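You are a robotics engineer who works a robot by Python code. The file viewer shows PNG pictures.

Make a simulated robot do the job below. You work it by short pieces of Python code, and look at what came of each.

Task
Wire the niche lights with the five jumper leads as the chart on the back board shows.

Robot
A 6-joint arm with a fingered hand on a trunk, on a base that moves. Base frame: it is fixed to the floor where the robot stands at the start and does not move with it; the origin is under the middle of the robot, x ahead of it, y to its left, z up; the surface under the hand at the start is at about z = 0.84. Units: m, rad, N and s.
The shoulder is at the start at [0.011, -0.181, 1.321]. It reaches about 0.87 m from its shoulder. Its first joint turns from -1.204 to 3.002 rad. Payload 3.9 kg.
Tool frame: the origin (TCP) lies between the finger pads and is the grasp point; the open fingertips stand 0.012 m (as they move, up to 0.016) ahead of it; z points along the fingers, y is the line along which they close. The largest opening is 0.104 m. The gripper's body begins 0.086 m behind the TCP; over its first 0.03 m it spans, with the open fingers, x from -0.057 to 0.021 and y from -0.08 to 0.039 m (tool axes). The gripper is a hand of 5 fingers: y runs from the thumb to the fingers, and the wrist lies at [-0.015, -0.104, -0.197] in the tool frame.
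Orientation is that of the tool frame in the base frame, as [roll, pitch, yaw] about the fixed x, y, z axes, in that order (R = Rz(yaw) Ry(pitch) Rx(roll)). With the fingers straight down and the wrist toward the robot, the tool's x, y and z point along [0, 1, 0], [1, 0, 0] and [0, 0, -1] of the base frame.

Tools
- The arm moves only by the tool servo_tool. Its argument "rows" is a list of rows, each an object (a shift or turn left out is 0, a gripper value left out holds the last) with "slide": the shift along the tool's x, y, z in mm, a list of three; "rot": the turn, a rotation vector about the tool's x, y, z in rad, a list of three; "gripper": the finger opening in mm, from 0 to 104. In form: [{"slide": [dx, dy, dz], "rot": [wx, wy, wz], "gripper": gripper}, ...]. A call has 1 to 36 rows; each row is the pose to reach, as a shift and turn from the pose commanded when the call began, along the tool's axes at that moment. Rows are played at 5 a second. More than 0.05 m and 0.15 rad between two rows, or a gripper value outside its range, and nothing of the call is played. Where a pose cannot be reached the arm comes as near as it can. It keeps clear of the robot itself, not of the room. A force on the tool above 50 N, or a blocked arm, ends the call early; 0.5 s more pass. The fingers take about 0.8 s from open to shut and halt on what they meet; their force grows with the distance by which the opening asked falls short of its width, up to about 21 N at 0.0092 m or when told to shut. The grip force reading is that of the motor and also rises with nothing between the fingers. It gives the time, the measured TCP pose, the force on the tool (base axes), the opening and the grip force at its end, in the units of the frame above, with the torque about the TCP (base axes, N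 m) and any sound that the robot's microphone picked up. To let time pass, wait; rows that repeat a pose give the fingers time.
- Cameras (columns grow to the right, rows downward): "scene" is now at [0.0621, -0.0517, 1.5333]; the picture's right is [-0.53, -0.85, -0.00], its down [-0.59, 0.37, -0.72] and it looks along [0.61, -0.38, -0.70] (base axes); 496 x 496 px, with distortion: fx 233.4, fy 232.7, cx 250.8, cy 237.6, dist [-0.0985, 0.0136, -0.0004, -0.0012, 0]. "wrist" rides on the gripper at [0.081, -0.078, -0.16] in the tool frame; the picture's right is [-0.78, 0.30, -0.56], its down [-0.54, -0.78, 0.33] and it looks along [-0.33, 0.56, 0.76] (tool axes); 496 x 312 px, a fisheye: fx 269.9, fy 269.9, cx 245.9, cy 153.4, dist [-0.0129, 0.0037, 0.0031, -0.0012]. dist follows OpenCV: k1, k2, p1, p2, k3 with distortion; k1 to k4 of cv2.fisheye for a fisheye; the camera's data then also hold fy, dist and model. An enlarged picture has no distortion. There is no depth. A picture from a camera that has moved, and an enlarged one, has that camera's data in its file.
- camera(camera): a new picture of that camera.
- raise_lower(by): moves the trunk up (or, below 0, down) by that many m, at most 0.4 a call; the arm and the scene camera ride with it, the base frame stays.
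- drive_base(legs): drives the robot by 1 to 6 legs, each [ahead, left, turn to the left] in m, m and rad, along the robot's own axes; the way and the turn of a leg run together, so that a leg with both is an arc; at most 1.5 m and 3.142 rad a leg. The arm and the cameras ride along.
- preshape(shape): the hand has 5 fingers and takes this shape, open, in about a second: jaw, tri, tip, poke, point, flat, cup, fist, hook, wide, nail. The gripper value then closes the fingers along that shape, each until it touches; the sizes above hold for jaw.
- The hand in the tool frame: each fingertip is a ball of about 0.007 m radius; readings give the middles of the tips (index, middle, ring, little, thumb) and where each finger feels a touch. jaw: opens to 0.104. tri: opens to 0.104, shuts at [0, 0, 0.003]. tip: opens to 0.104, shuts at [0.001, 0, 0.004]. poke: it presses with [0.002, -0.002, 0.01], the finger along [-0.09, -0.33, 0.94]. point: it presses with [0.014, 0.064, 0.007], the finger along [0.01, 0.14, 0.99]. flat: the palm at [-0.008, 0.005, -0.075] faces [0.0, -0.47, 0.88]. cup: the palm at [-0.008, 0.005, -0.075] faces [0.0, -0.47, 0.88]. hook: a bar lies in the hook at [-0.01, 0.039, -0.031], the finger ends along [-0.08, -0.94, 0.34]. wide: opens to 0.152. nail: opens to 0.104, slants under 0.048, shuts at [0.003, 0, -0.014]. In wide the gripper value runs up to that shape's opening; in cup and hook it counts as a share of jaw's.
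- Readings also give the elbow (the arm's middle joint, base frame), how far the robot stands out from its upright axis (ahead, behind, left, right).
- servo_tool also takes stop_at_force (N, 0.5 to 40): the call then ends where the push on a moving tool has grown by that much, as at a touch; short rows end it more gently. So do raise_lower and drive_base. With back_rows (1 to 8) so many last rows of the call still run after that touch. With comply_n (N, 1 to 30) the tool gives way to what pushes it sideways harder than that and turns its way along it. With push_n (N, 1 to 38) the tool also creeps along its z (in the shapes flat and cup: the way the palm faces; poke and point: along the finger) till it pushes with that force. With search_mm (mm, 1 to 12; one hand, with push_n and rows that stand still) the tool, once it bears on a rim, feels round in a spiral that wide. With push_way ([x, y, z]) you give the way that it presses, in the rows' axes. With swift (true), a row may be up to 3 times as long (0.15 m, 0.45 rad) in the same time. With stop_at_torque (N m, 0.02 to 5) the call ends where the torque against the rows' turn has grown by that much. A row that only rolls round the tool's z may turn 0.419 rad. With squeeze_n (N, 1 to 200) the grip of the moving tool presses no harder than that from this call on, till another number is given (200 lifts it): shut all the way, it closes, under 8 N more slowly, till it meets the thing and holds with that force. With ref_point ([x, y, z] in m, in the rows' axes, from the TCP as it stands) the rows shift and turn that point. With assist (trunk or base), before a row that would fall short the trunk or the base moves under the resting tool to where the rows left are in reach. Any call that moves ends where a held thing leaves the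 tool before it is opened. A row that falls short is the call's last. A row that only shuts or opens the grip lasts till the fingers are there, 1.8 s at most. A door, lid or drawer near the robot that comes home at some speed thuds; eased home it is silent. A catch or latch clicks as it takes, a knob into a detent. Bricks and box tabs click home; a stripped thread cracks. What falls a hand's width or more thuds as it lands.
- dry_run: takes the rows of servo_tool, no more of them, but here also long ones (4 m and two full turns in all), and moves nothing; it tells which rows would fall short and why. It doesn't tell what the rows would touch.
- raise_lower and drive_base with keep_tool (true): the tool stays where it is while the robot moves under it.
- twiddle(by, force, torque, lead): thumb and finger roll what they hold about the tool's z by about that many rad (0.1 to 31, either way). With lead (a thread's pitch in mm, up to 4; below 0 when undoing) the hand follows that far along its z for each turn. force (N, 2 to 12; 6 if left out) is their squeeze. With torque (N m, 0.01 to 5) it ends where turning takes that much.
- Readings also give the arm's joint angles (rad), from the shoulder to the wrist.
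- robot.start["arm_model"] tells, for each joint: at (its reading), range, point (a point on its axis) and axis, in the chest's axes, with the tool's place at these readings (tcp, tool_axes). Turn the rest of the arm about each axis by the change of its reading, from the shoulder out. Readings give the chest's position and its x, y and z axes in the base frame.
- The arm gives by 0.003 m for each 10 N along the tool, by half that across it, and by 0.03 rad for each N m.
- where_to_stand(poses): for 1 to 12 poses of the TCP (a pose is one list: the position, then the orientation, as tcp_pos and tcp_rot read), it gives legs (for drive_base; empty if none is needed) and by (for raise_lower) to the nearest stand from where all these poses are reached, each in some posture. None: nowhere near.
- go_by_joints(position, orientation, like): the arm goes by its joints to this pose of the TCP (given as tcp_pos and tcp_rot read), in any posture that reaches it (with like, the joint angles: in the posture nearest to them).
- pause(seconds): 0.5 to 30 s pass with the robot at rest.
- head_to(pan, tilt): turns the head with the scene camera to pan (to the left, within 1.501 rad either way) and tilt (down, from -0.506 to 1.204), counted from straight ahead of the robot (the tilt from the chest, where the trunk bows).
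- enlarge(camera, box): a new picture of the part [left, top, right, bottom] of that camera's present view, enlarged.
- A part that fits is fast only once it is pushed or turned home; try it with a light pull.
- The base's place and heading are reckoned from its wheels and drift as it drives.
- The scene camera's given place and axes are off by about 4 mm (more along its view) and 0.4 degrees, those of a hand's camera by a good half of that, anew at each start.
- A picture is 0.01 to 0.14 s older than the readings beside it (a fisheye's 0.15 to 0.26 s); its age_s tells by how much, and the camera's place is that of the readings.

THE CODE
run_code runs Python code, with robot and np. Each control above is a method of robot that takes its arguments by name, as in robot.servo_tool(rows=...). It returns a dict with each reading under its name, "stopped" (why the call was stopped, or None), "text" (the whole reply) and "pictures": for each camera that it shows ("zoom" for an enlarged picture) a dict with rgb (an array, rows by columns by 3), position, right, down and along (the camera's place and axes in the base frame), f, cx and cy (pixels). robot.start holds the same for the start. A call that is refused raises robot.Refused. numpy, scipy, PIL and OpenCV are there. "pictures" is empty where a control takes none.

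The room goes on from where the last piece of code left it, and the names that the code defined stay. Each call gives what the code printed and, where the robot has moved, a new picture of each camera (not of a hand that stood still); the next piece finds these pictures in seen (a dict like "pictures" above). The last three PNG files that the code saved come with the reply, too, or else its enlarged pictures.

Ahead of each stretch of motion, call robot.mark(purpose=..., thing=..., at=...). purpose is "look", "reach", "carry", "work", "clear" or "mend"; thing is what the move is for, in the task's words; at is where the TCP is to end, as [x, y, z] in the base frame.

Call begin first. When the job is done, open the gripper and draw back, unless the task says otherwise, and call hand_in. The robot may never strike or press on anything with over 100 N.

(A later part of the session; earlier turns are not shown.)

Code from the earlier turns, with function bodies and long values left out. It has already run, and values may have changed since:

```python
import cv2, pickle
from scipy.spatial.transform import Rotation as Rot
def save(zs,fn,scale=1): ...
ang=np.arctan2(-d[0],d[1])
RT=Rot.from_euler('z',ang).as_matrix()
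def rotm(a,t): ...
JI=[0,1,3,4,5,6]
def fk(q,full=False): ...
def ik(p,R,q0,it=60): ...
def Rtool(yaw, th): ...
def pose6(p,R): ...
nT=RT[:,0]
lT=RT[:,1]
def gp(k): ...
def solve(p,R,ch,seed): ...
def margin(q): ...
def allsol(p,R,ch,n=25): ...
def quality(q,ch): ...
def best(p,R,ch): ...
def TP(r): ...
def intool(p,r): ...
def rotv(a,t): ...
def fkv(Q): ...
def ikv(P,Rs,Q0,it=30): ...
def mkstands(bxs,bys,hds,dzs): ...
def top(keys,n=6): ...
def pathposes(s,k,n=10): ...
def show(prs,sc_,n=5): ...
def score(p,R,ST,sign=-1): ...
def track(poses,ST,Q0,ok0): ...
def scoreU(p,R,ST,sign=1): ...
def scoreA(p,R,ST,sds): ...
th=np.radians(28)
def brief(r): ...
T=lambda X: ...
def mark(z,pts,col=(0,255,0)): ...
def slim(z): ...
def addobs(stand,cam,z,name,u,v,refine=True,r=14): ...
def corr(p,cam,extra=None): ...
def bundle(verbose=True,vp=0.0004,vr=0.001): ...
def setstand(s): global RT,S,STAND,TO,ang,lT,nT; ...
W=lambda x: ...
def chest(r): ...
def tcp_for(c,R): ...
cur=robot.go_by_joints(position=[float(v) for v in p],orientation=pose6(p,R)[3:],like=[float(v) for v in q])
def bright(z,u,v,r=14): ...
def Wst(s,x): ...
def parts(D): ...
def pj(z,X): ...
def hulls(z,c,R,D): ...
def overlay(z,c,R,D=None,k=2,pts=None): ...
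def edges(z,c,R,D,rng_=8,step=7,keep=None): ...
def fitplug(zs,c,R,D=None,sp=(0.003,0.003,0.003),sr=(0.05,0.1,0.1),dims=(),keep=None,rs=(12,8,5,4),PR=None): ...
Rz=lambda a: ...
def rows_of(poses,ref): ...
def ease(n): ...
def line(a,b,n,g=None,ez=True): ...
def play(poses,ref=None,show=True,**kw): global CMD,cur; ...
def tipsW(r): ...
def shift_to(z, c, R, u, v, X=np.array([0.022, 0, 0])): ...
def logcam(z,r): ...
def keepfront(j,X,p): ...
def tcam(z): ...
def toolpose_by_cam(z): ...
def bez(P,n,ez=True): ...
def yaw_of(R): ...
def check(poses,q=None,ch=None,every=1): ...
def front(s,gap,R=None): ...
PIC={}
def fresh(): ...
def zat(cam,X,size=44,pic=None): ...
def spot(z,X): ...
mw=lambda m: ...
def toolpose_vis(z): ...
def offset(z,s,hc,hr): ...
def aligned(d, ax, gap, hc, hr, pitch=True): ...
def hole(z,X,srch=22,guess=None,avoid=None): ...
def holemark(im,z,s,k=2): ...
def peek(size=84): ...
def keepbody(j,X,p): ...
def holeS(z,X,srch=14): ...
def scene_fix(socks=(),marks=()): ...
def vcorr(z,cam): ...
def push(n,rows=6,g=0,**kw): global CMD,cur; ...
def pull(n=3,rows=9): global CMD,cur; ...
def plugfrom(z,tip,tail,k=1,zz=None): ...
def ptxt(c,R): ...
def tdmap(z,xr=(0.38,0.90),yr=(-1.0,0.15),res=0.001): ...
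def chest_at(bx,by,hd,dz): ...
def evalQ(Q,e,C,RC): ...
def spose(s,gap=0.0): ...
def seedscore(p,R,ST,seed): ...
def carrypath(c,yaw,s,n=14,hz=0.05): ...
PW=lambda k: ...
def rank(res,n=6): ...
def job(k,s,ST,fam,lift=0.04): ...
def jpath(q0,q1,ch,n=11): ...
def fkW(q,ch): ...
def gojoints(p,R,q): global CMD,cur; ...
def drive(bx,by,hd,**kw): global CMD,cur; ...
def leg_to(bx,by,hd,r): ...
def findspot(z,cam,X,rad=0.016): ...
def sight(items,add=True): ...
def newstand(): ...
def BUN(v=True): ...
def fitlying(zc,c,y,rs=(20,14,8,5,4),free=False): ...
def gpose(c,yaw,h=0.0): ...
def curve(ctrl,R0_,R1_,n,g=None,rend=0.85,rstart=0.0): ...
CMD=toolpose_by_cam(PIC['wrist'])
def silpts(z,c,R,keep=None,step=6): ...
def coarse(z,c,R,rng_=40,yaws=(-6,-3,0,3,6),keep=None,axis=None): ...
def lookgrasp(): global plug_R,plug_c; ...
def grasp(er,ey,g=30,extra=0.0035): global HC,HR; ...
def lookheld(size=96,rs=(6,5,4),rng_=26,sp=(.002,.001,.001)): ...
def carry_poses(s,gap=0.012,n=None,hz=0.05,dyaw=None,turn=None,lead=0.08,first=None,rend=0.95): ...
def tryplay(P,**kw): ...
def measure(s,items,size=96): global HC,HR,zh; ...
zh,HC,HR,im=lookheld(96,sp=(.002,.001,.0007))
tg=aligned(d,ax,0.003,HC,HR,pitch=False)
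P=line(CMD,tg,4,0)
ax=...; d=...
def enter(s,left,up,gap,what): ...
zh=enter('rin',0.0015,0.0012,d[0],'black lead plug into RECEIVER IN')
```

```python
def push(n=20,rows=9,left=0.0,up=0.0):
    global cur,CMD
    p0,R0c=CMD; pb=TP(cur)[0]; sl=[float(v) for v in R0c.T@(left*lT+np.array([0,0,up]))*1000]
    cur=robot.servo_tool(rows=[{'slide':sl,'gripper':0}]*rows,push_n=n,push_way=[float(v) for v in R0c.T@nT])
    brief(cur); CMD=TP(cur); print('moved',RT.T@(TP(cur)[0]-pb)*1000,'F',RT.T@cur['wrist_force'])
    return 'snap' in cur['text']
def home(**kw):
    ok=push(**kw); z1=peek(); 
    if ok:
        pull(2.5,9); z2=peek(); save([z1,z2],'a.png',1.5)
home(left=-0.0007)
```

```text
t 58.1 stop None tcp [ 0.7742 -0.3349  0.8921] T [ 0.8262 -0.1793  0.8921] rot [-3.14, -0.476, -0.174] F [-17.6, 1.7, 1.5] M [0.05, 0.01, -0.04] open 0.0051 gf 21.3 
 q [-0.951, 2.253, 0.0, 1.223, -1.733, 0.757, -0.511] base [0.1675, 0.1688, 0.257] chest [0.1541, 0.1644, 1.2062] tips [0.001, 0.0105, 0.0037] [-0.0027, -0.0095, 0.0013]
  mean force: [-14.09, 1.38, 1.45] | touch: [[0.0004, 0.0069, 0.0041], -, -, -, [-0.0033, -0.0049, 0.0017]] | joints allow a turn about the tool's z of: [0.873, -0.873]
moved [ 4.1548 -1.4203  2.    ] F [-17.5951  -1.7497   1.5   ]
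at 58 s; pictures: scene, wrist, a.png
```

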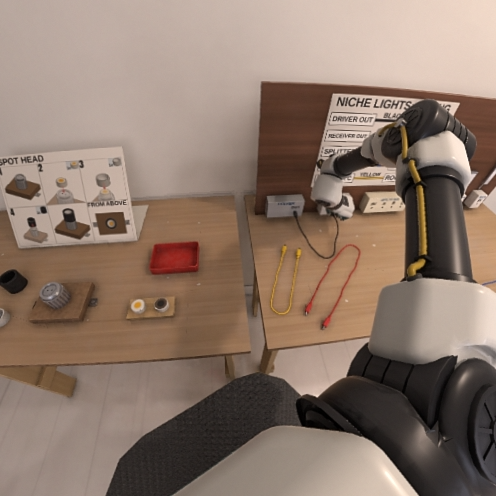

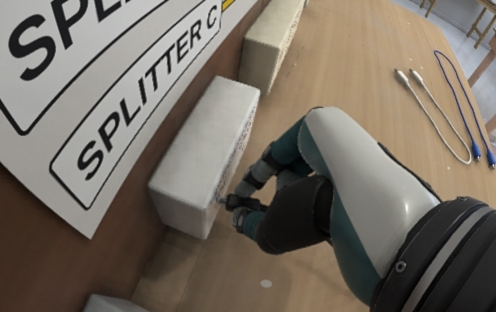

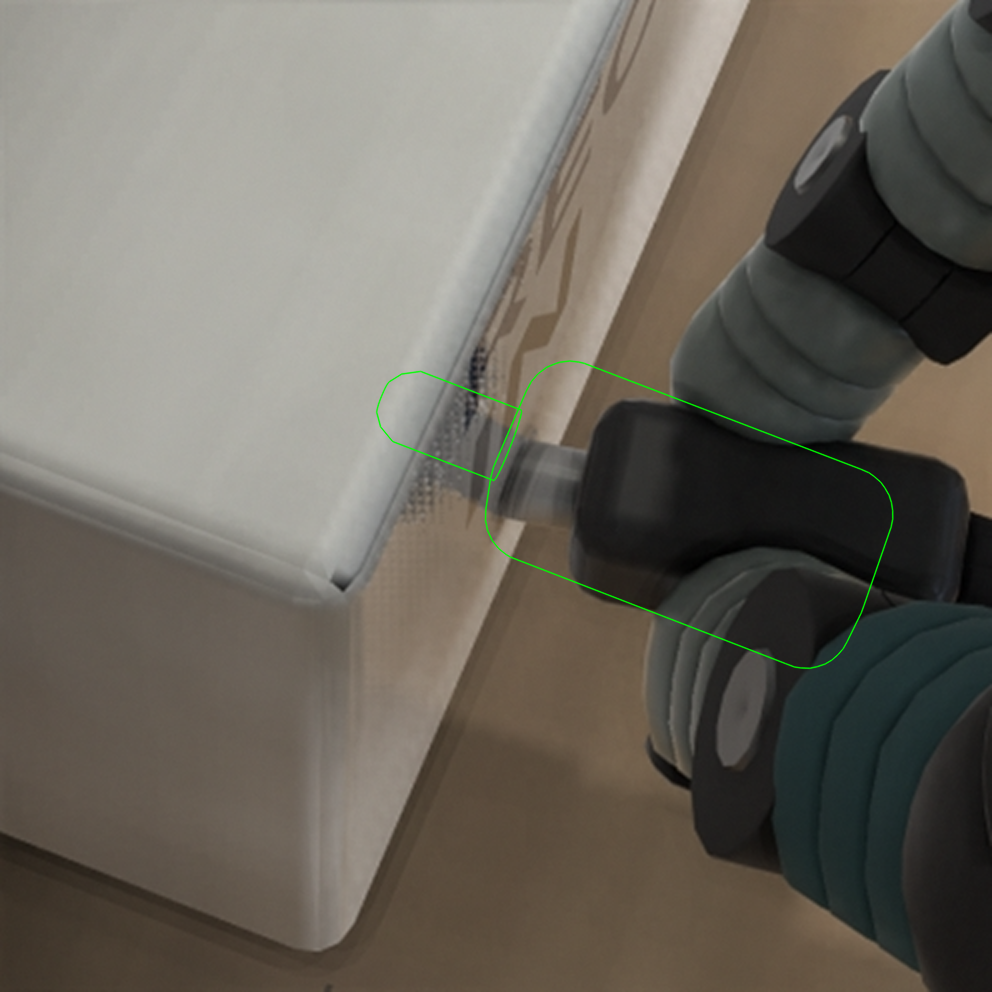

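```python
def cocked(s,c0=None,R0_=None,size=84,items=()):
    fresh(); p,R=toolpose_by_cam(PIC['wrist']); z=zat('wrist',p+R@(HC+0.006*HR[:,0]),size); zt_=tcam(z)
    c,Rr=coarse(zt_,HC-0.003*HR[:,0] if c0 is None else c0,HR if R0_ is None else R0_,40,tuple(range(-14,17,2)),keepbody)
    c,Rr,_,pts=fitplug(zt_,c,Rr,sp=(.002,.002,.0008),sr=(0.05,0.05,.08),rs=(6,5,4),keep=keepbody)
    ax=RT.T@R@Rr[:,0]
    print('in tool',c*1000,np.degrees(Rot.from_matrix(Rtool(0,th)@Rr).as_euler('xyz')),'axis yaw,pitch',np.degrees([np.arctan2(ax[1],ax[0]),np.arcsin(ax[2])]),'centre - hole (T) mm',RT.T@(p+R@c-S[s])*1000)
    save(overlay(zt_,c,Rr,pts=pts[0]),'a.png'); return c,Rr,ax
ck=cocked('rin')
zs=zat('scene',S['rin']-0.03*nT,24); zsc=vcorr(zs,'scene')
save(overlay(zsc,S['rin']-(0.013+0.005)*nT,RT),'b.png')
```

```text
in tool [-3.9381  1.2567  7.4679] [-3.9292  0.7976  7.1178] axis yaw,pitch [ 8.4447 -1.4421] centre - hole (T) mm [-16.826   -3.5862   2.3076]
at 58 s; pictures: a.png, b.png
```

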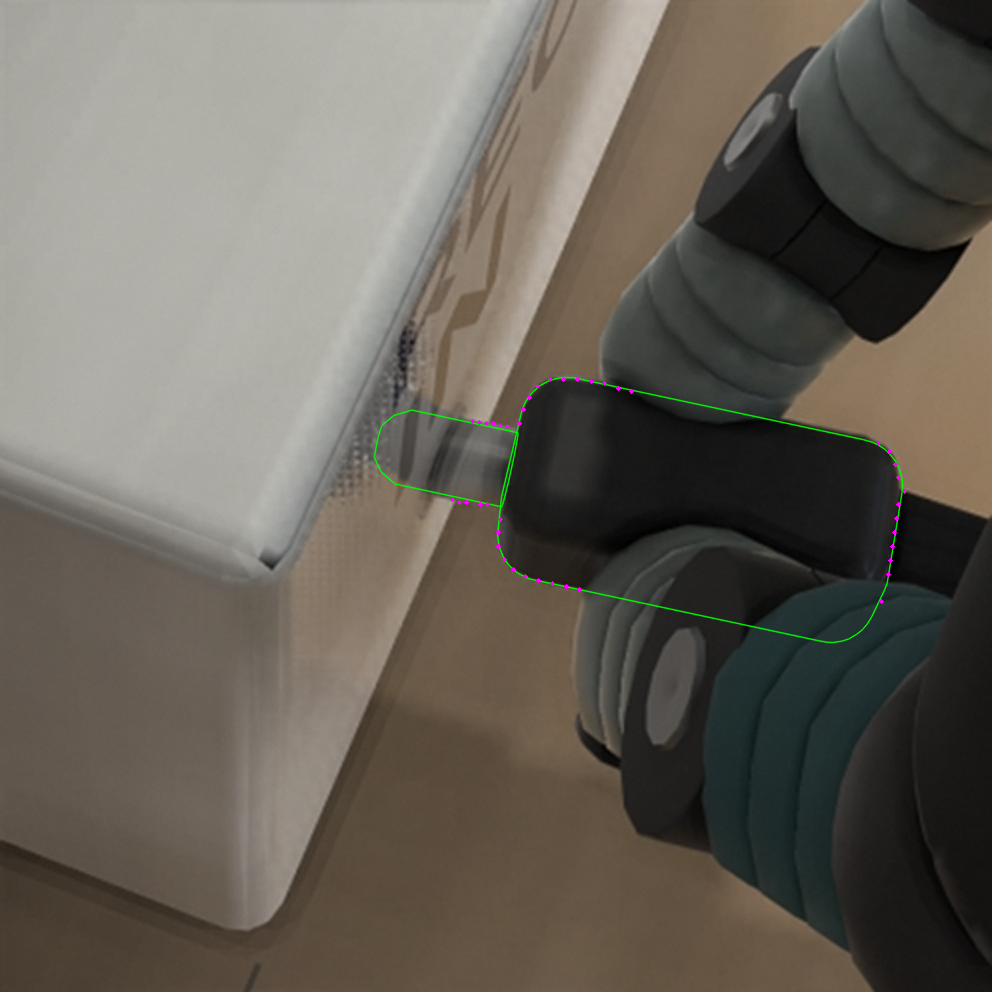

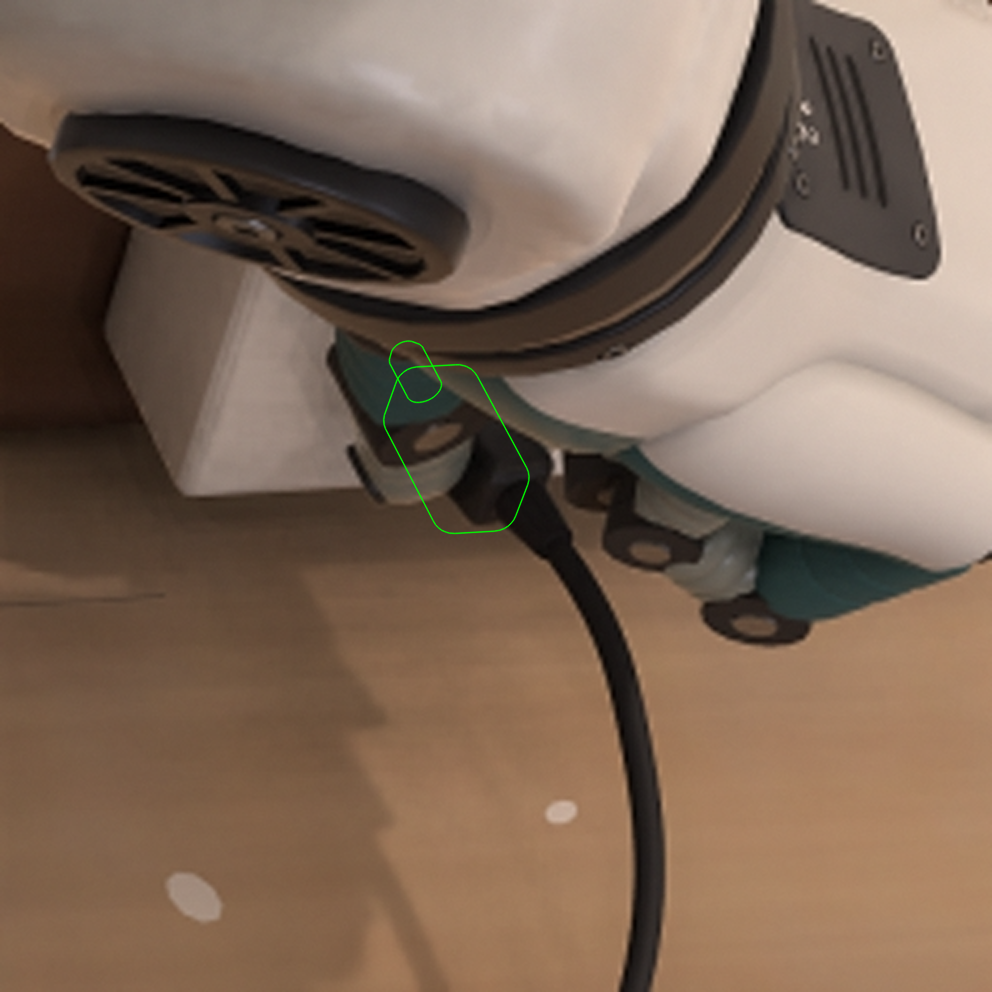

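```python
def push(n=20,rows=9,left=0.0,up=0.0,ramp=3):
    global cur,CMD
    p0,R0c=CMD; pb=TP(cur)[0]; sl=R0c.T@(left*lT+np.array([0,0,up]))*1000
    cur=robot.servo_tool(rows=[{'slide':[float(v) for v in sl*min(1,(i+1)/ramp)],'gripper':0} for i in range(rows)],push_n=n,push_way=[float(v) for v in R0c.T@nT])
    brief(cur); CMD=TP(cur); print('moved',RT.T@(TP(cur)[0]-pb)*1000,'F',RT.T@cur['wrist_force'])
    return 'snap' in cur['text']
ok=push(20,8,left=0.003,up=-0.0012)
zh=peek()
```

```text
t 60.1 stop None tcp [ 0.7807 -0.3348  0.8916] T [ 0.8325 -0.178   0.8916] rot [3.14, -0.479, -0.176] F [-19.2, -2.4, 3.0] M [-0.01, 0.09, -0.15] open 0.0047 gf 21.2 
 q [-0.972, 2.269, 0.0, 1.203, -1.705, 0.752, -0.518] base [0.1675, 0.1688, 0.257] chest [0.1533, 0.1632, 1.2068] tips [0.0007, 0.0114, 0.0056] [-0.0068, -0.0073, 0.0005]
  mean force: [-18.86, -2.21, 3.5] | touch: [[0.0, 0.0072, 0.0031], -, -, -, [-0.0068, -0.0046, 0.0009]] | joints allow a turn about the tool's z of: [0.698, -0.873]
moved [ 6.3569  1.3602 -0.5   ] F [-18.3686  -6.0824   3.    ]
at 60 s; pictures: scene, wrist, a.png
```

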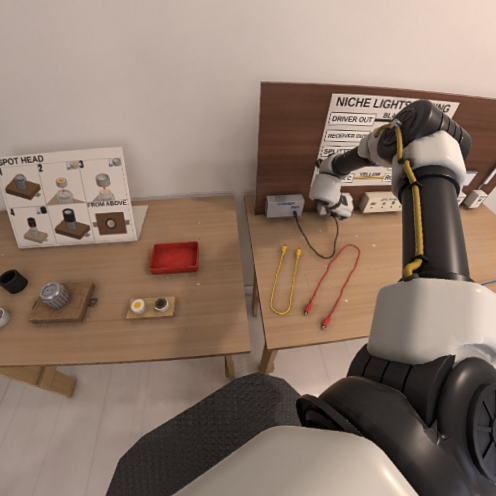

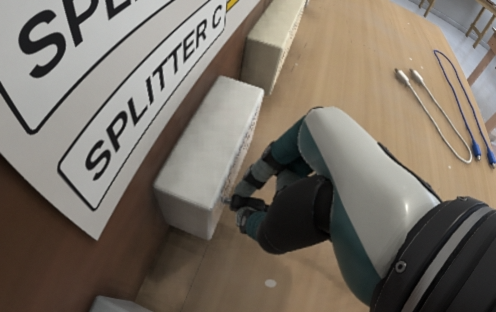

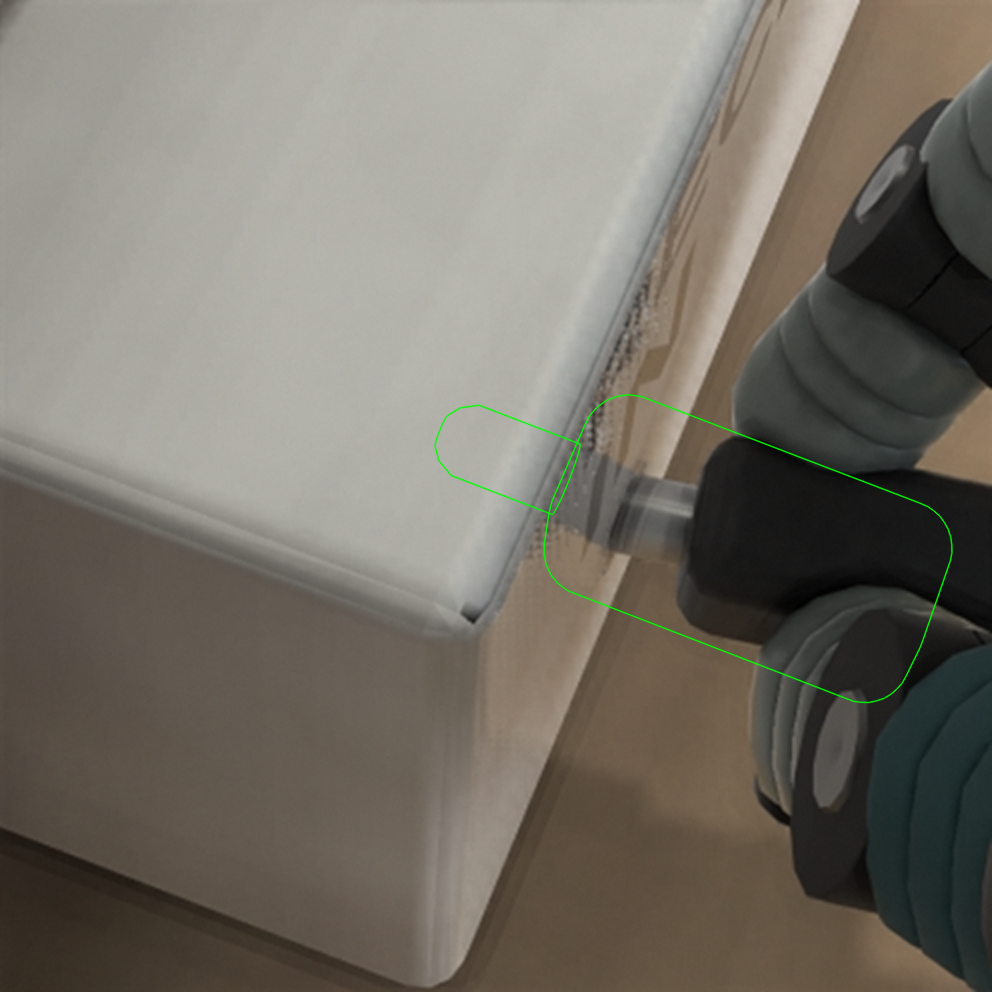

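```python
robot.mark(purpose='mend',thing='black lead plug cocked in RECEIVER IN',at=[float(v) for v in CMD[0]-0.008*nT])
push(1.5,9,left=-0.002,up=0.0)
ck=cocked('rin',ck[0]-0.002*HR[:,0],ck[1])
zs=zat('scene',S['rin']-0.03*nT,24); zsc=vcorr(zs,'scene')
save(overlay(zsc,S['rin']-(0.013+0.005)*nT,RT),'b.png')
```

```text
t 62.4 stop None tcp [ 0.7766 -0.3334  0.8911] T [ 0.8282 -0.1774  0.8911] rot [3.137, -0.486, -0.166] F [-2.7, -3.1, 2.1] M [-0.01, 0.0, -0.14] open 0.0046 gf 20.8 
 q [-0.942, 2.253, 0.0, 1.244, -1.765, 0.764, -0.476] base [0.1676, 0.1688, 0.257] chest [0.1592, 0.1638, 1.2068] tips [0.0007, 0.0114, 0.0056] [-0.0056, -0.0085, 0.0018]
  mean force: [-3.9, -2.93, 2.06] | touch: [[0.0003, 0.0073, 0.0042], -, -, -, [-0.0047, -0.0037, 0.0017]] | joints allow a turn about the tool's z of: [1.047, -0.873]
moved [-4.2938  0.5773 -0.5   ] F [-2.0467 -3.5653  2.1   ]
in tool [-4.843   2.018   7.4348] [-5.2429 -0.1744  4.2255] axis yaw,pitch [ 5.6636 -0.0632] centre - hole (T) mm [-18.409   -2.643   -0.1998]
at 62 s; pictures: scene, wrist, a.png, b.png
```

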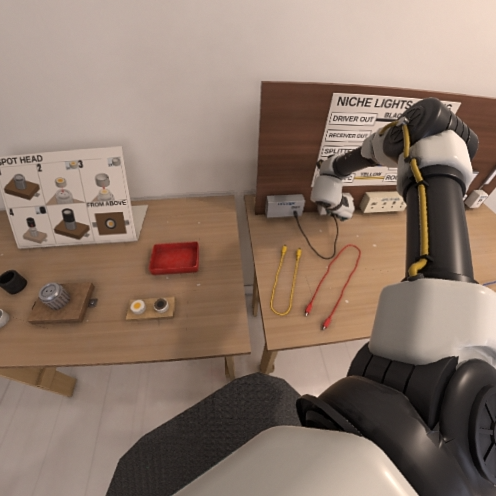

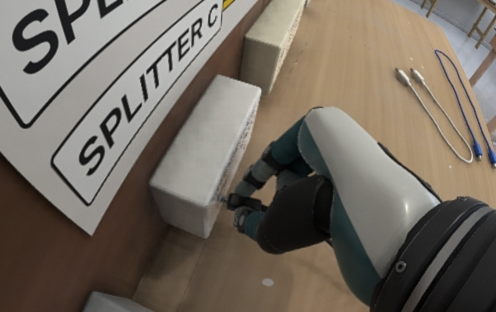

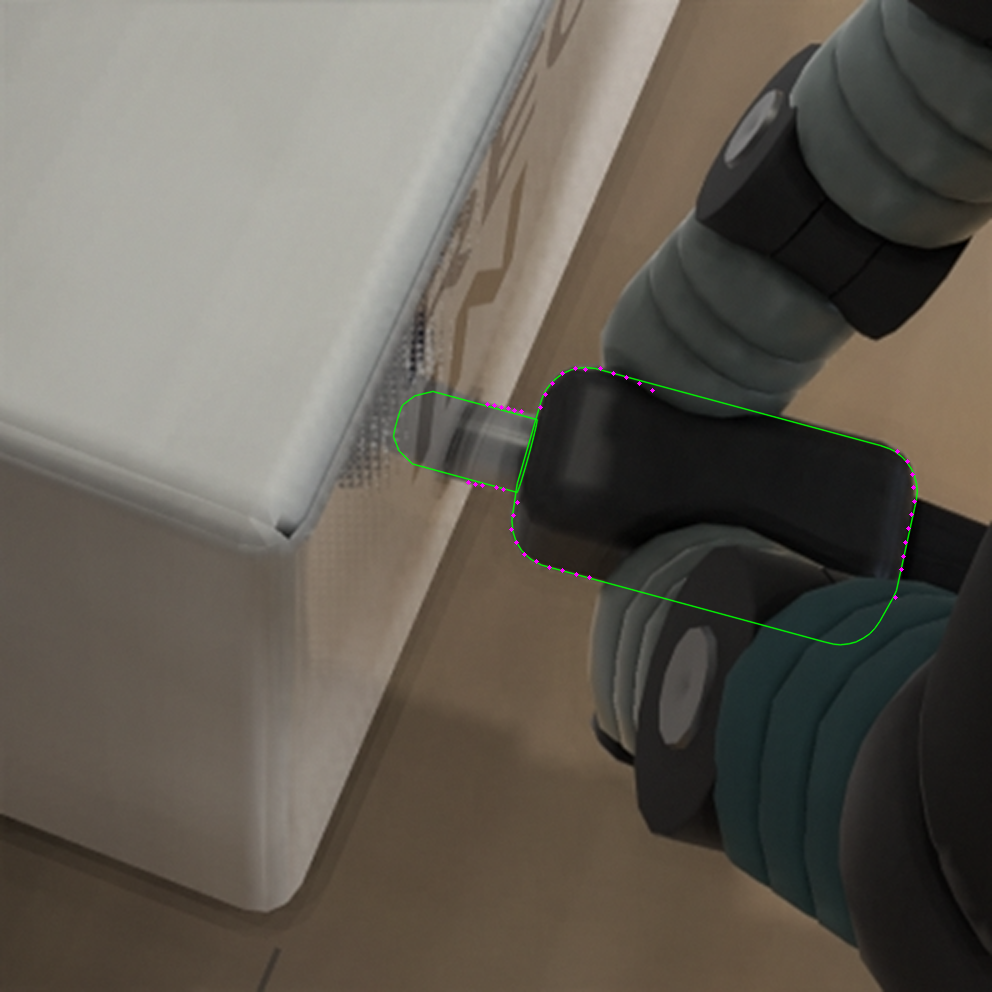

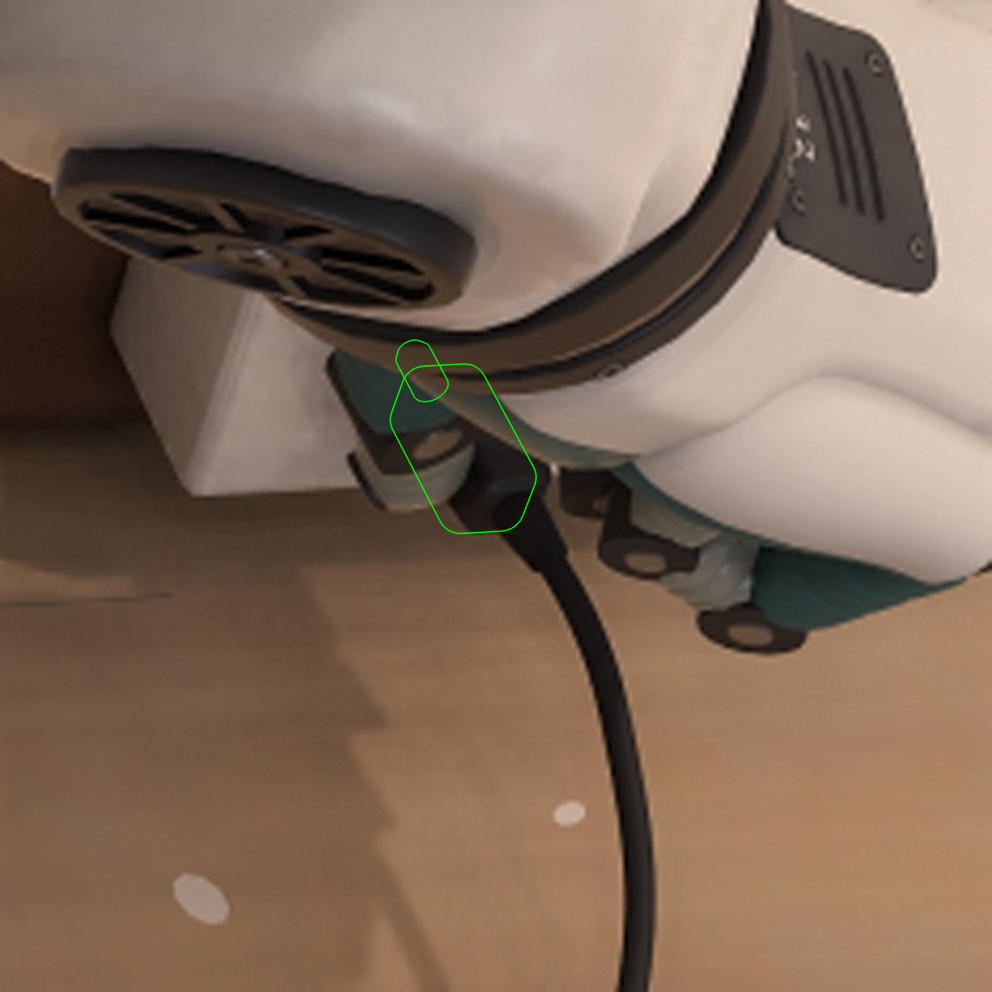

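```python
pc_,Rc_=toolpose_by_cam(PIC['wrist'])
cw=pc_+Rc_@ck[0]+0.002*lT          # middle of the plug once it lies straight
Rn=Rtool(ang-np.radians(5),th); want=np.array([0.0018,-0.001,0.0085])
tg=(cw-Rn@want,Rn); print(RT.T@(tg[0]-pc_)*1000)
CMD=(pc_,Rc_)
P=[(pc_,Rc_,19),(pc_,Rc_,19)]+line(CMD,tg,3,19)+[(tg[0],tg[1],19)]
play(P)
HC=want.copy(); HR=Rn.T@RT
ck=cocked('rin',HC,HR)
```

```text
[-6.417  -0.5507 -2.1743]
t 65.2 stop None tcp [ 0.7726 -0.3316  0.8892] T [ 0.824  -0.1764  0.8892] rot [3.141, -0.491, -0.276] F [0.3, -0.3, 0.0] M [0.01, -0.02, -0.03] open 0.0195 gf 0.0 
 q [-0.974, 2.286, 0.0, 1.229, -1.695, 0.819, -0.415] base [0.1676, 0.1688, 0.257] chest [0.1601, 0.1649, 1.2066] tips [0.0, 0.0171, 0.004] [-0.0006, -0.0176, 0.004]
  joints allow a turn about the tool's z of: [0.873, -1.047]
  err mm [3.5118 2.4324 1.9623] mrad [-0.7146 -2.2559  6.3971]
in tool [-0.252   2.0002  7.7678] [-5.2837 -1.3135  8.1057] axis yaw,pitch [3.5809 1.4077] centre - hole (T) mm [-19.9069  -2.8087   0.0074]
at 65 s; pictures: scene, wrist, a.png
```

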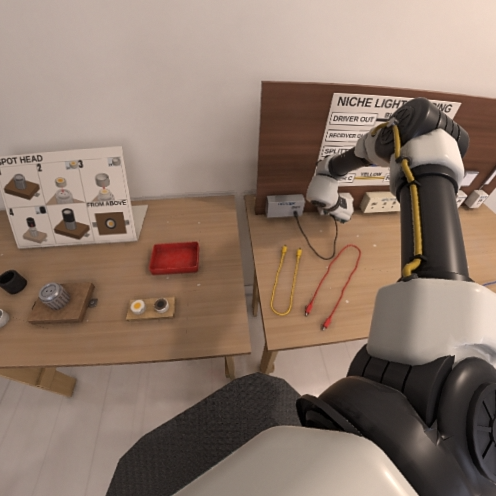

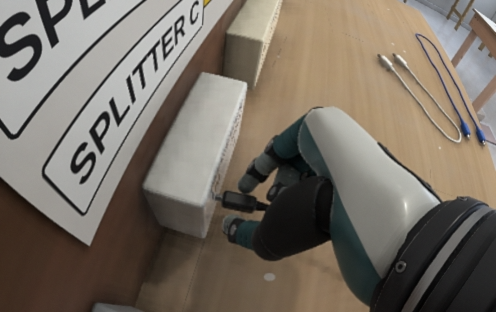

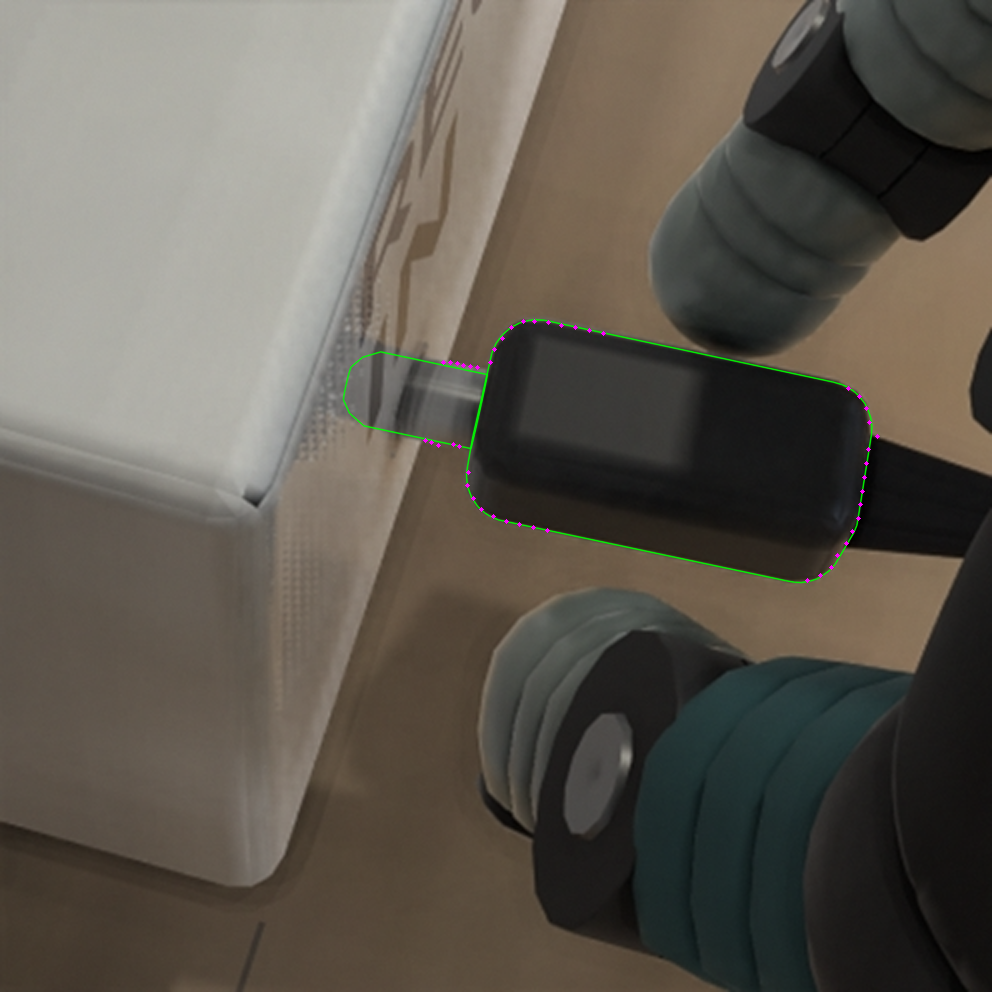

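```python
def wrench(s):
    F=RT.T@np.array(cur['wrist_force']); M=RT.T@np.array(cur['wrist_torque']); r=RT.T@(TP(cur)[0]-S[s]-0.002*nT-np.array([0,0,0.004]))
    print('F',F.round(1),'M about hole',(M+np.cross(r,F)).round(3))
p0,R0c=CMD; p1=p0-0.001*lT-0.0015*nT
play([(p1,R0c,15),(p1,R0c,0),(p1,R0c,0)]); wrench('rin')
ck=cocked('rin',ck[0]+np.array([0.0013,-0.002,0.0007]),Rn.T@RT)
```

```text
t 66.7 stop None tcp [ 0.77   -0.3319  0.889 ] T [ 0.8215 -0.1772  0.889 ] rot [3.141, -0.489, -0.274] F [1.4, 0.2, -0.4] M [-0.03, 0.01, 0.0] open 0.0122 gf 21.0 
 q [-0.967, 2.279, 0.0, 1.237, -1.705, 0.822, -0.412] base [0.1676, 0.1688, 0.257] chest [0.1603, 0.1648, 1.2066] tips [0.0016, 0.0101, 0.0023] [0.0001, -0.0104, 0.0018]
  mean force: [0.35, 0.24, -0.03] | touch: [[0.0005, 0.0057, 0.003], -, -, -, [0.0004, -0.006, 0.0023]] | joints allow a turn about the tool's z of: [1.047, -1.047]
  err mm [2.5196 2.6333 1.7623] mrad [-0.5469 -0.2634  8.3976]
F [ 1.3  0.5 -0.4] M about hole [-0.034 -0.    -0.012]
in tool [1.5524 0.3107 9.1594] [-3.4428 -0.7915  5.638 ] axis yaw,pitch [1.1414 0.8716] centre - hole (T) mm [-18.2508  -1.3442  -0.7288]
at 67 s; pictures: scene, wrist, a.png
```

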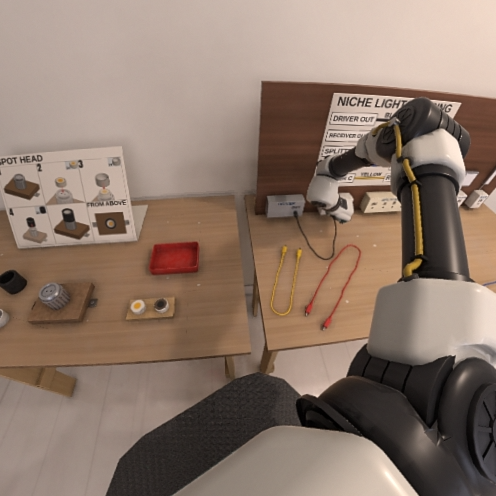

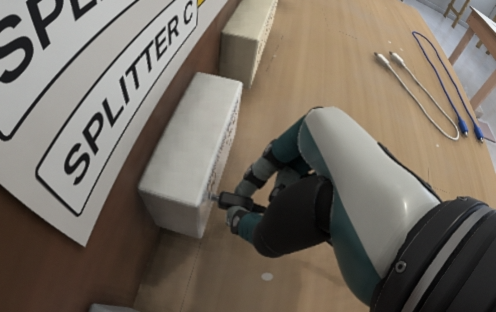

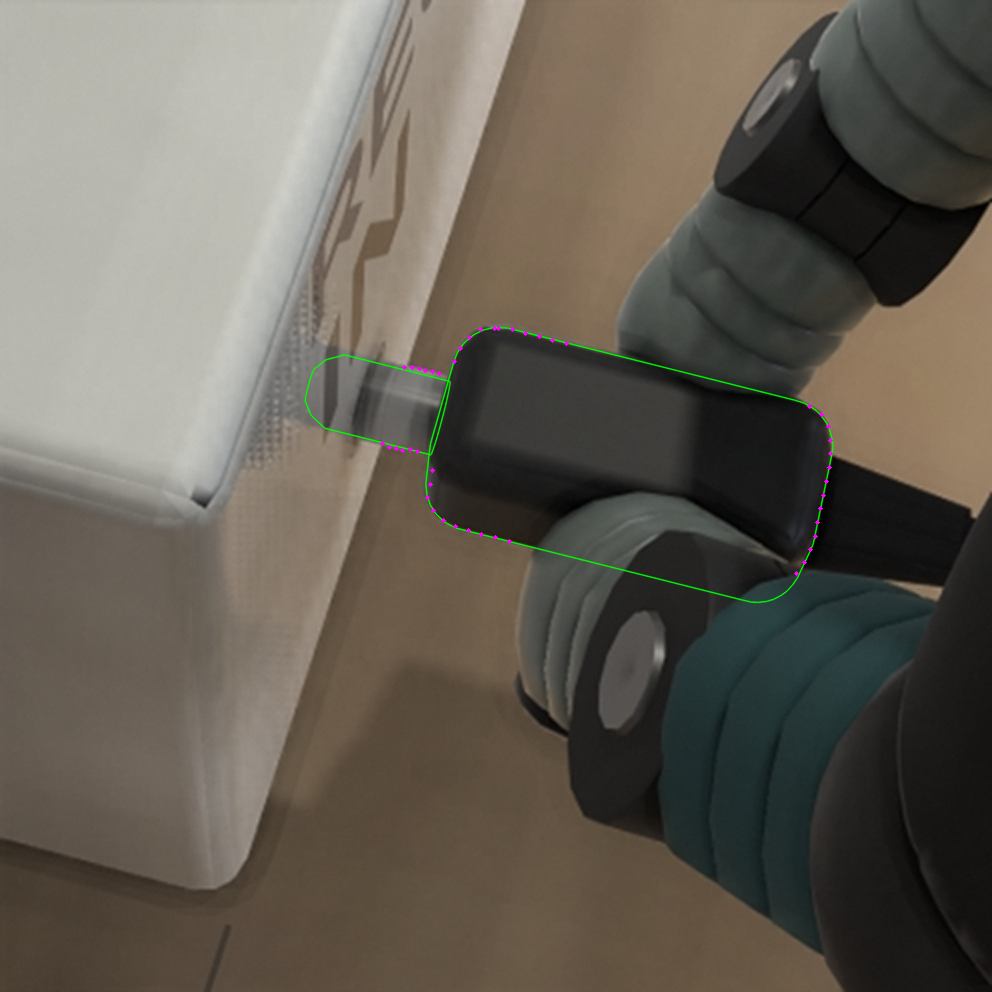

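```python
HC,HR=ck[0],ck[1]
robot.mark(purpose='work',thing='black lead plug into RECEIVER IN',at=[float(v) for v in CMD[0]+0.006*nT])
ok=push(16,8,left=0.001,up=-0.0008,ramp=5); wrench('rin')
ck=cocked('rin',HC-0.002*HR[:,0],HR)
```

```text
t 68.6 stop None tcp [ 0.7753 -0.3339  0.8878] T [ 0.8271 -0.1782  0.8878] rot [3.139, -0.486, -0.283] F [-15.7, 2.9, 0.6] M [0.02, 0.01, -0.02] open 0.0121 gf 21.1 
 q [-1.005, 2.299, 0.0, 1.183, -1.641, 0.81, -0.454] base [0.1676, 0.1688, 0.257] chest [0.157, 0.1654, 1.207] tips [0.0016, 0.0101, 0.0023] [-0.0022, -0.01, 0.0004]
  mean force: [-14.48, 2.03, 1.48] | touch: [[0.0001, 0.0064, 0.003], -, -, -, [-0.0031, -0.0048, 0.0014]] | joints allow a turn about the tool's z of: [0.698, -1.047]
moved [ 5.5875 -0.9328 -1.2   ] F [-15.9643  -0.2036   0.6   ]
F [-16.   -0.2   0.6] M about hole [ 0.018 -0.023 -0.023]
in tool [-1.2025  1.3909  7.7515] [-5.771  -4.2004 11.8752] axis yaw,pitch [6.8359 3.8956] centre - hole (T) mm [-17.4639  -3.3225  -0.4691]
at 69 s; pictures: scene, wrist, a.png
```

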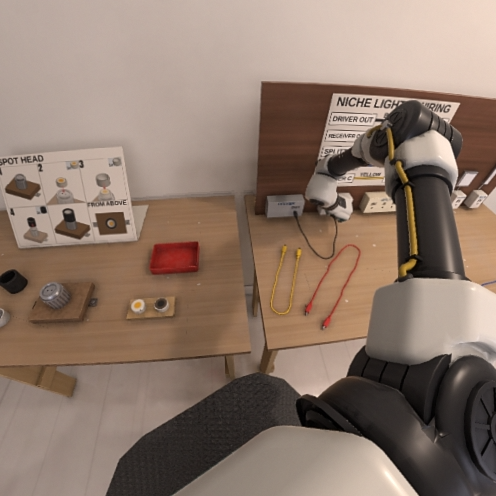

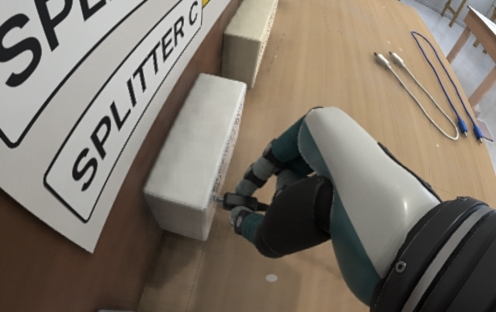

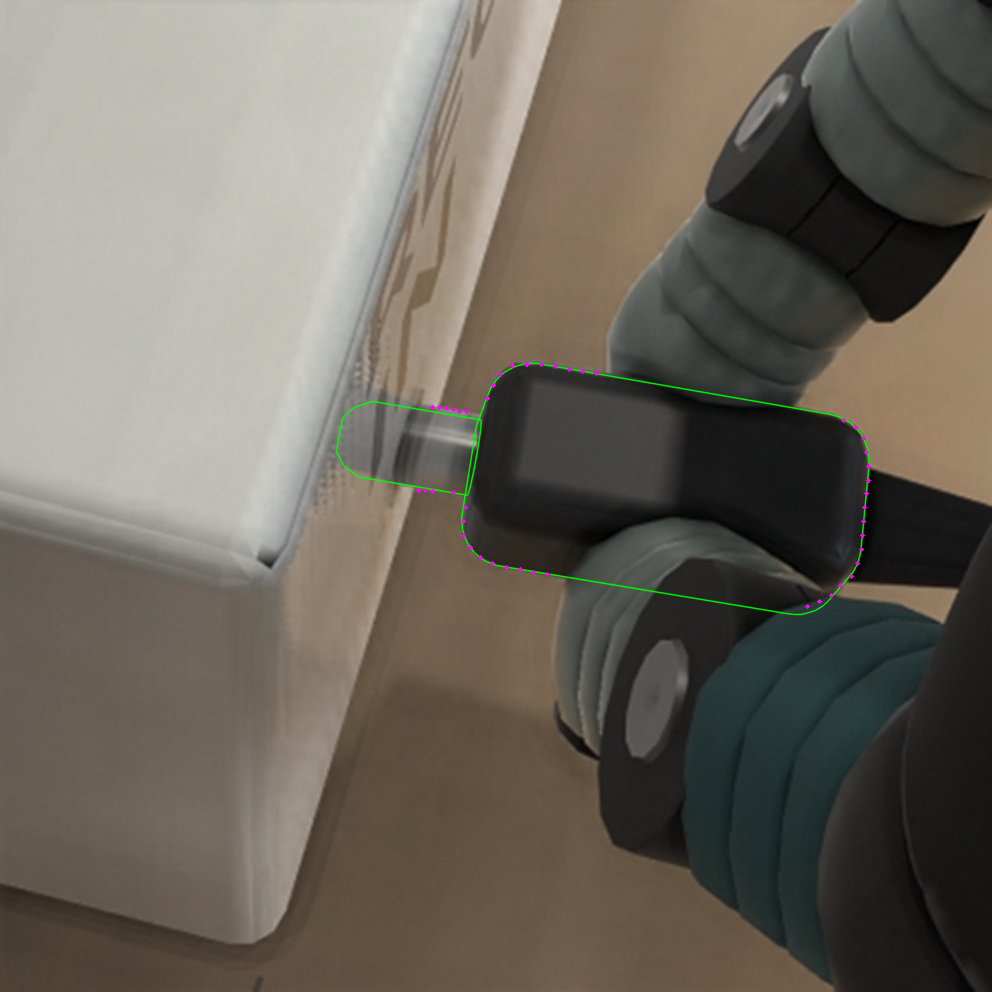

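```python
def push(n=20,rows=9,left=0.0,up=0.0,ramp=3,yaw=0.0):
    global cur,CMD
    p0,R0c=CMD; pb=TP(cur)[0]; sl=R0c.T@(left*lT+np.array([0,0,up]))*1000; rv=R0c.T@np.array([0,0,yaw])
    f=lambda i:min(1,(i+1)/ramp)
    cur=robot.servo_tool(rows=[{'slide':[float(v) for v in sl*f(i)],'rot':[float(v) for v in rv*f(i)],'gripper':0} for i in range(rows)],push_n=n,push_way=[float(v) for v in R0c.T@nT])
    brief(cur); CMD=TP(cur); print('moved',RT.T@(TP(cur)[0]-pb)*1000,'F',RT.T@cur['wrist_force'])
    return 'snap' in cur['text']
ok=push(23,6,left=0.002,up=0.0,ramp=3,yaw=-0.05); wrench('rin')
ck=cocked('rin',ck[0],ck[1])
```

```text
t 70.1 stop None tcp [ 0.7794 -0.3347  0.8888] T [ 0.8312 -0.1781  0.8888] rot [-3.137, -0.483, -0.336] F [-18.2, 2.2, 4.1] M [-0.01, 0.08, -0.11] open 0.0125 gf 20.8 
 q [-1.044, 2.328, 0.0, 1.124, -1.548, 0.824, -0.48] base [0.1675, 0.1688, 0.257] chest [0.1547, 0.1644, 1.2064] tips [0.0009, 0.0109, 0.0031] [-0.0074, -0.0081, -0.0003]
  mean force: [-16.71, 1.94, 3.85] | touch: [[0.0006, 0.0065, 0.0032], -, -, -, [-0.006, -0.0033, 0.0001]] | joints allow a turn about the tool's z of: [0.524, -1.047]
moved [4.1773 0.0113 1.    ] F [-18.2808  -1.3757   4.1   ]
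F [-18.3  -1.4   4.1] M about hole [-0.022  0.066 -0.097]
in tool [-5.1385  2.8419  5.8559] [-5.3079 -5.6436 14.4528] axis yaw,pitch [6.4844 5.401 ] centre - hole (T) mm [-15.773   -3.3214  -0.3417]
at 70 s; pictures: scene, wrist, a.png
```

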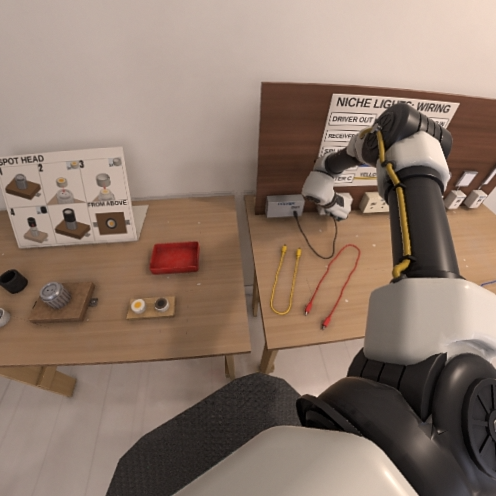

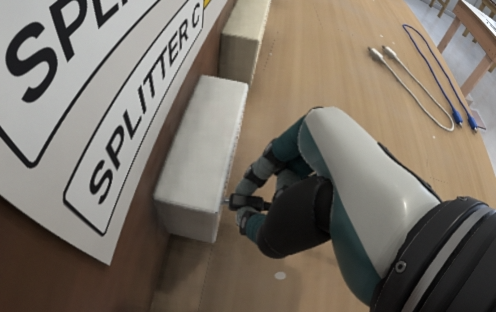

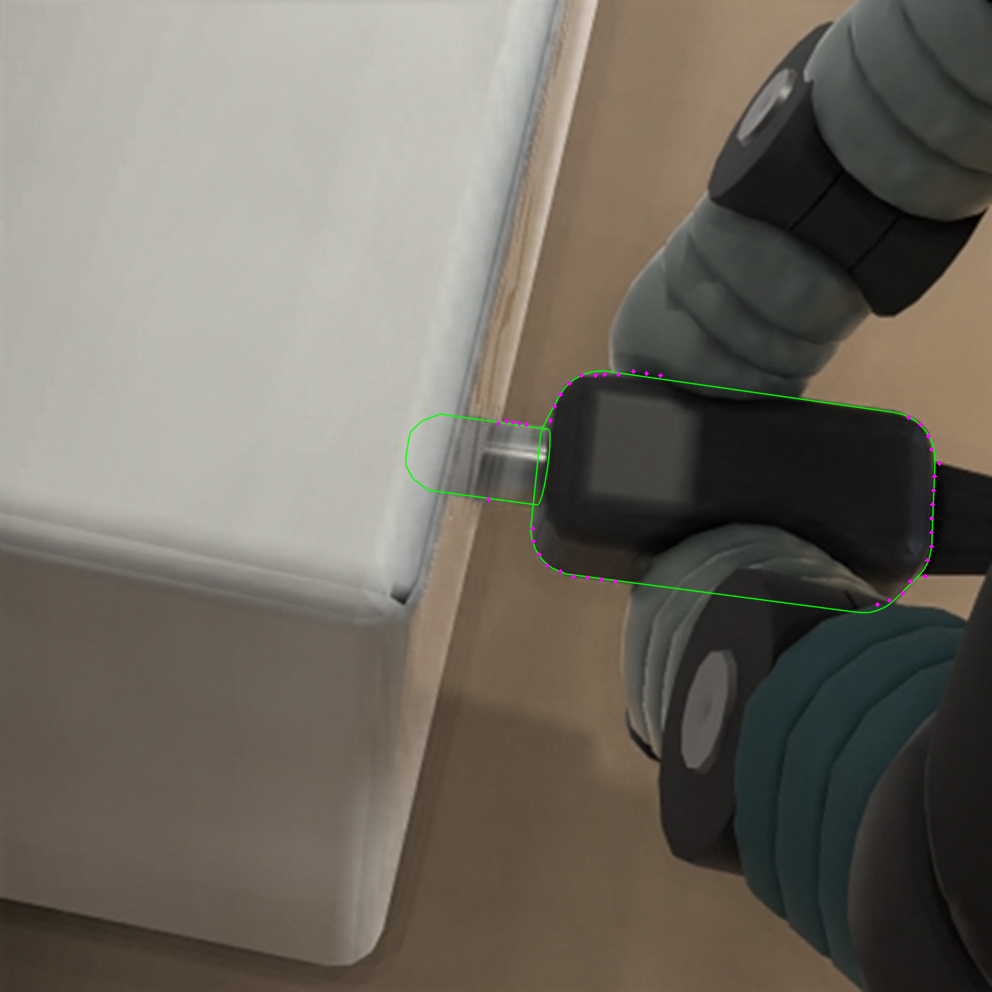

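```python
PIN=np.array([0.0008,0,0.0035])
def Rins(t,yaw=0.0,roll=0.0): return Rz(ang+yaw)@Rot.from_euler('x',roll).as_matrix()@Rtool(0,t)
for t in (28,40,50,55,60):
  for yw in (0,-4):
    out=[]
    q=np.array(cur['joint angles'])
    for dx in (-0.022,-0.008):
        R=Rins(np.radians(t),np.radians(yw)); p=S['rin']+dx*nT+np.array([0,0,0.003])-R@PIN
        q,e=solve(p,R,chest(cur),q); out.append((q[JI].round(2),round(e,4)))
    print(t,yw,out)
```

```text
28 0 [(array([-0.98,  2.26,  1.23, -1.74,  0.75, -0.46]), np.float64(0.0)), (array([-1.03,  2.28,  1.15, -1.66,  0.72, -0.52]), np.float64(0.0))]
28 -4 [(array([-1.01,  2.29,  1.19, -1.67,  0.79, -0.45]), np.float64(0.0)), (array([-1.05,  2.31,  1.12, -1.59,  0.76, -0.51]), np.float64(0.0))]
40 0 [(array([-0.99,  2.27,  1.37, -2.12,  0.77,  0.04]), np.float64(0.0)), (array([-1.03,  2.29,  1.29, -2.05,  0.72,  0.  ]), np.float64(0.0))]
40 -4 [(array([-1.01,  2.3 ,  1.33, -2.03,  0.79,  0.04]), np.float64(0.0)), (array([-1.05,  2.32,  1.26, -1.96,  0.75, -0.01]), np.float64(0.0))]
50 0 [(array([-1.05,  2.3 ,  1.45, -2.39,  0.85,  0.45]), np.float64(0.0)), (array([-1.08,  2.33,  1.38, -2.34,  0.8 ,  0.43]), np.float64(0.0))]
50 -4 [(array([-1.07,  2.34,  1.42, -2.28,  0.86,  0.44]), np.float64(0.0)), (array([-1.11,  2.36,  1.35, -2.23,  0.82,  0.41]), np.float64(0.0))]
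55 0 [(array([-1.09,  2.32,  1.48, -2.49,  0.91,  0.63]), np.float64(0.0)), (array([-1.13,  2.35,  1.41, -2.45,  0.86,  0.62]), np.float64(0.0))]
55 -4 [(array([-1.12,  2.36,  1.44, -2.38,  0.92,  0.62]), np.float64(0.0)), (array([-1.15,  2.38,  1.37, -2.33,  0.87,  0.59]), np.float64(0.0))]
60 0 [(array([-1.15,  2.35,  1.49, -2.57,  0.98,  0.8 ]), np.float64(0.0)), (array([-1.15,  2.37,  1.43, -2.53,  0.93,  0.78]), np.float64(0.0153))]
60 -4 [(array([-1.15,  2.39,  1.45, -2.45,  0.98,  0.78]), np.float64(0.0114)), (array([-1.15,  2.41,  1.39, -2.42,  0.93,  0.76]), np.float64(0.0262))]
at 70 s; pictures: none, as the robot has not moved
```

```python
robot.mark(purpose='mend',thing='black lead plug half in RECEIVER IN',at=[float(v) for v in CMD[0]-0.02*nT])
push(1.5,8,left=-0.002)
p0,R0c=CMD
play([(p0,R0c,22),(p0,R0c,22)])
ck=cocked('rin',ck[0]+0.003*HR[:,0],ck[1])
def behind(s,t,depth,yaw=0.0,back=0.0305):
    # fingertip balls on the strain relief, just behind the body's shoulders
    R=Rins(t,yaw); return S[s]-(0.009-depth+back)*nT-R@BALL,R
BALL=np.array([-0.0005,0.0,0.0062])   # middle of the tip balls as the hand camera places them
CMD=toolpose_by_cam(PIC['wrist'])
tg=behind('rin',np.radians(50),0.004)
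P=line(CMD,tg,5,22)+[(tg[0]+x*nT,tg[1],0) for x in (0.01,0.018,0.024)]
check(P); print(robot.dry_run(rows=rows_of(P,CMD))['text'])
```

```text
t 71.9 stop None tcp [ 0.7776 -0.3334  0.8881] T [ 0.8292 -0.1772  0.8881] rot [-3.136, -0.488, -0.333] F [-1.7, -0.1, 3.2] M [-0.01, -0.02, -0.03] open 0.0126 gf 21.1 
 q [-1.018, 2.314, 0.0, 1.162, -1.597, 0.831, -0.443] base [0.1676, 0.1688, 0.257] chest [0.1578, 0.1652, 1.207] tips [0.0009, 0.0109, 0.0031] [-0.0065, -0.0092, -0.0002]
  mean force: [-3.71, 0.85, 3.17] | touch: [[-0.0005, 0.0071, 0.0026], -, -, -, [-0.005, -0.0044, 0.0]] | joints allow a turn about the tool's z of: [0.698, -1.047]
moved [-2.0182  0.9258 -0.7   ] F [-1.6482 -0.4282  3.2   ]
t 73.5 stop None tcp [ 0.7765 -0.333   0.8881] T [ 0.8281 -0.177   0.8881] rot [-3.136, -0.488, -0.331] F [-0.4, -0.3, 0.1] M [-0.01, 0.01, -0.01] open 0.0204 gf 0.1 
 q [-1.019, 2.314, 0.0, 1.164, -1.597, 0.827, -0.442] base [0.1676, 0.1688, 0.257] chest [0.1604, 0.1645, 1.2073] tips [0.0, 0.0183, 0.0036] [0.0006, -0.0185, 0.0032]
  mean force: [-0.15, 0.02, 1.01] | joints allow a turn about the tool's z of: [0.698, -1.047]
  err mm [-1.1567  0.1788  0.    ] mrad [-0. -0.  2.]
in tool [-4.4235  2.3633  5.6043] [-5.1431 -3.4532 10.7496] axis yaw,pitch [3.1396 3.3811] centre - hole (T) mm [-17.1909  -1.5969  -2.1225]
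margins [0.14, 0.16, 0.18, 0.17, 0.16, 0.13, 0.11, 0.1] end q [-1.05  2.3   0.    1.43 -2.38  0.84  0.44] step 0.01 0.11
every row is in reach
fingertips at the last pose, as now bent (base frame): [[0.776, -0.352, 0.885], [0.735, -0.323, 0.912], [0.72, -0.315, 0.904], [0.708, -0.312, 0.9], [0.783, -0.316, 0.885]]
at 73 s; pictures: scene, wrist, a.png
```

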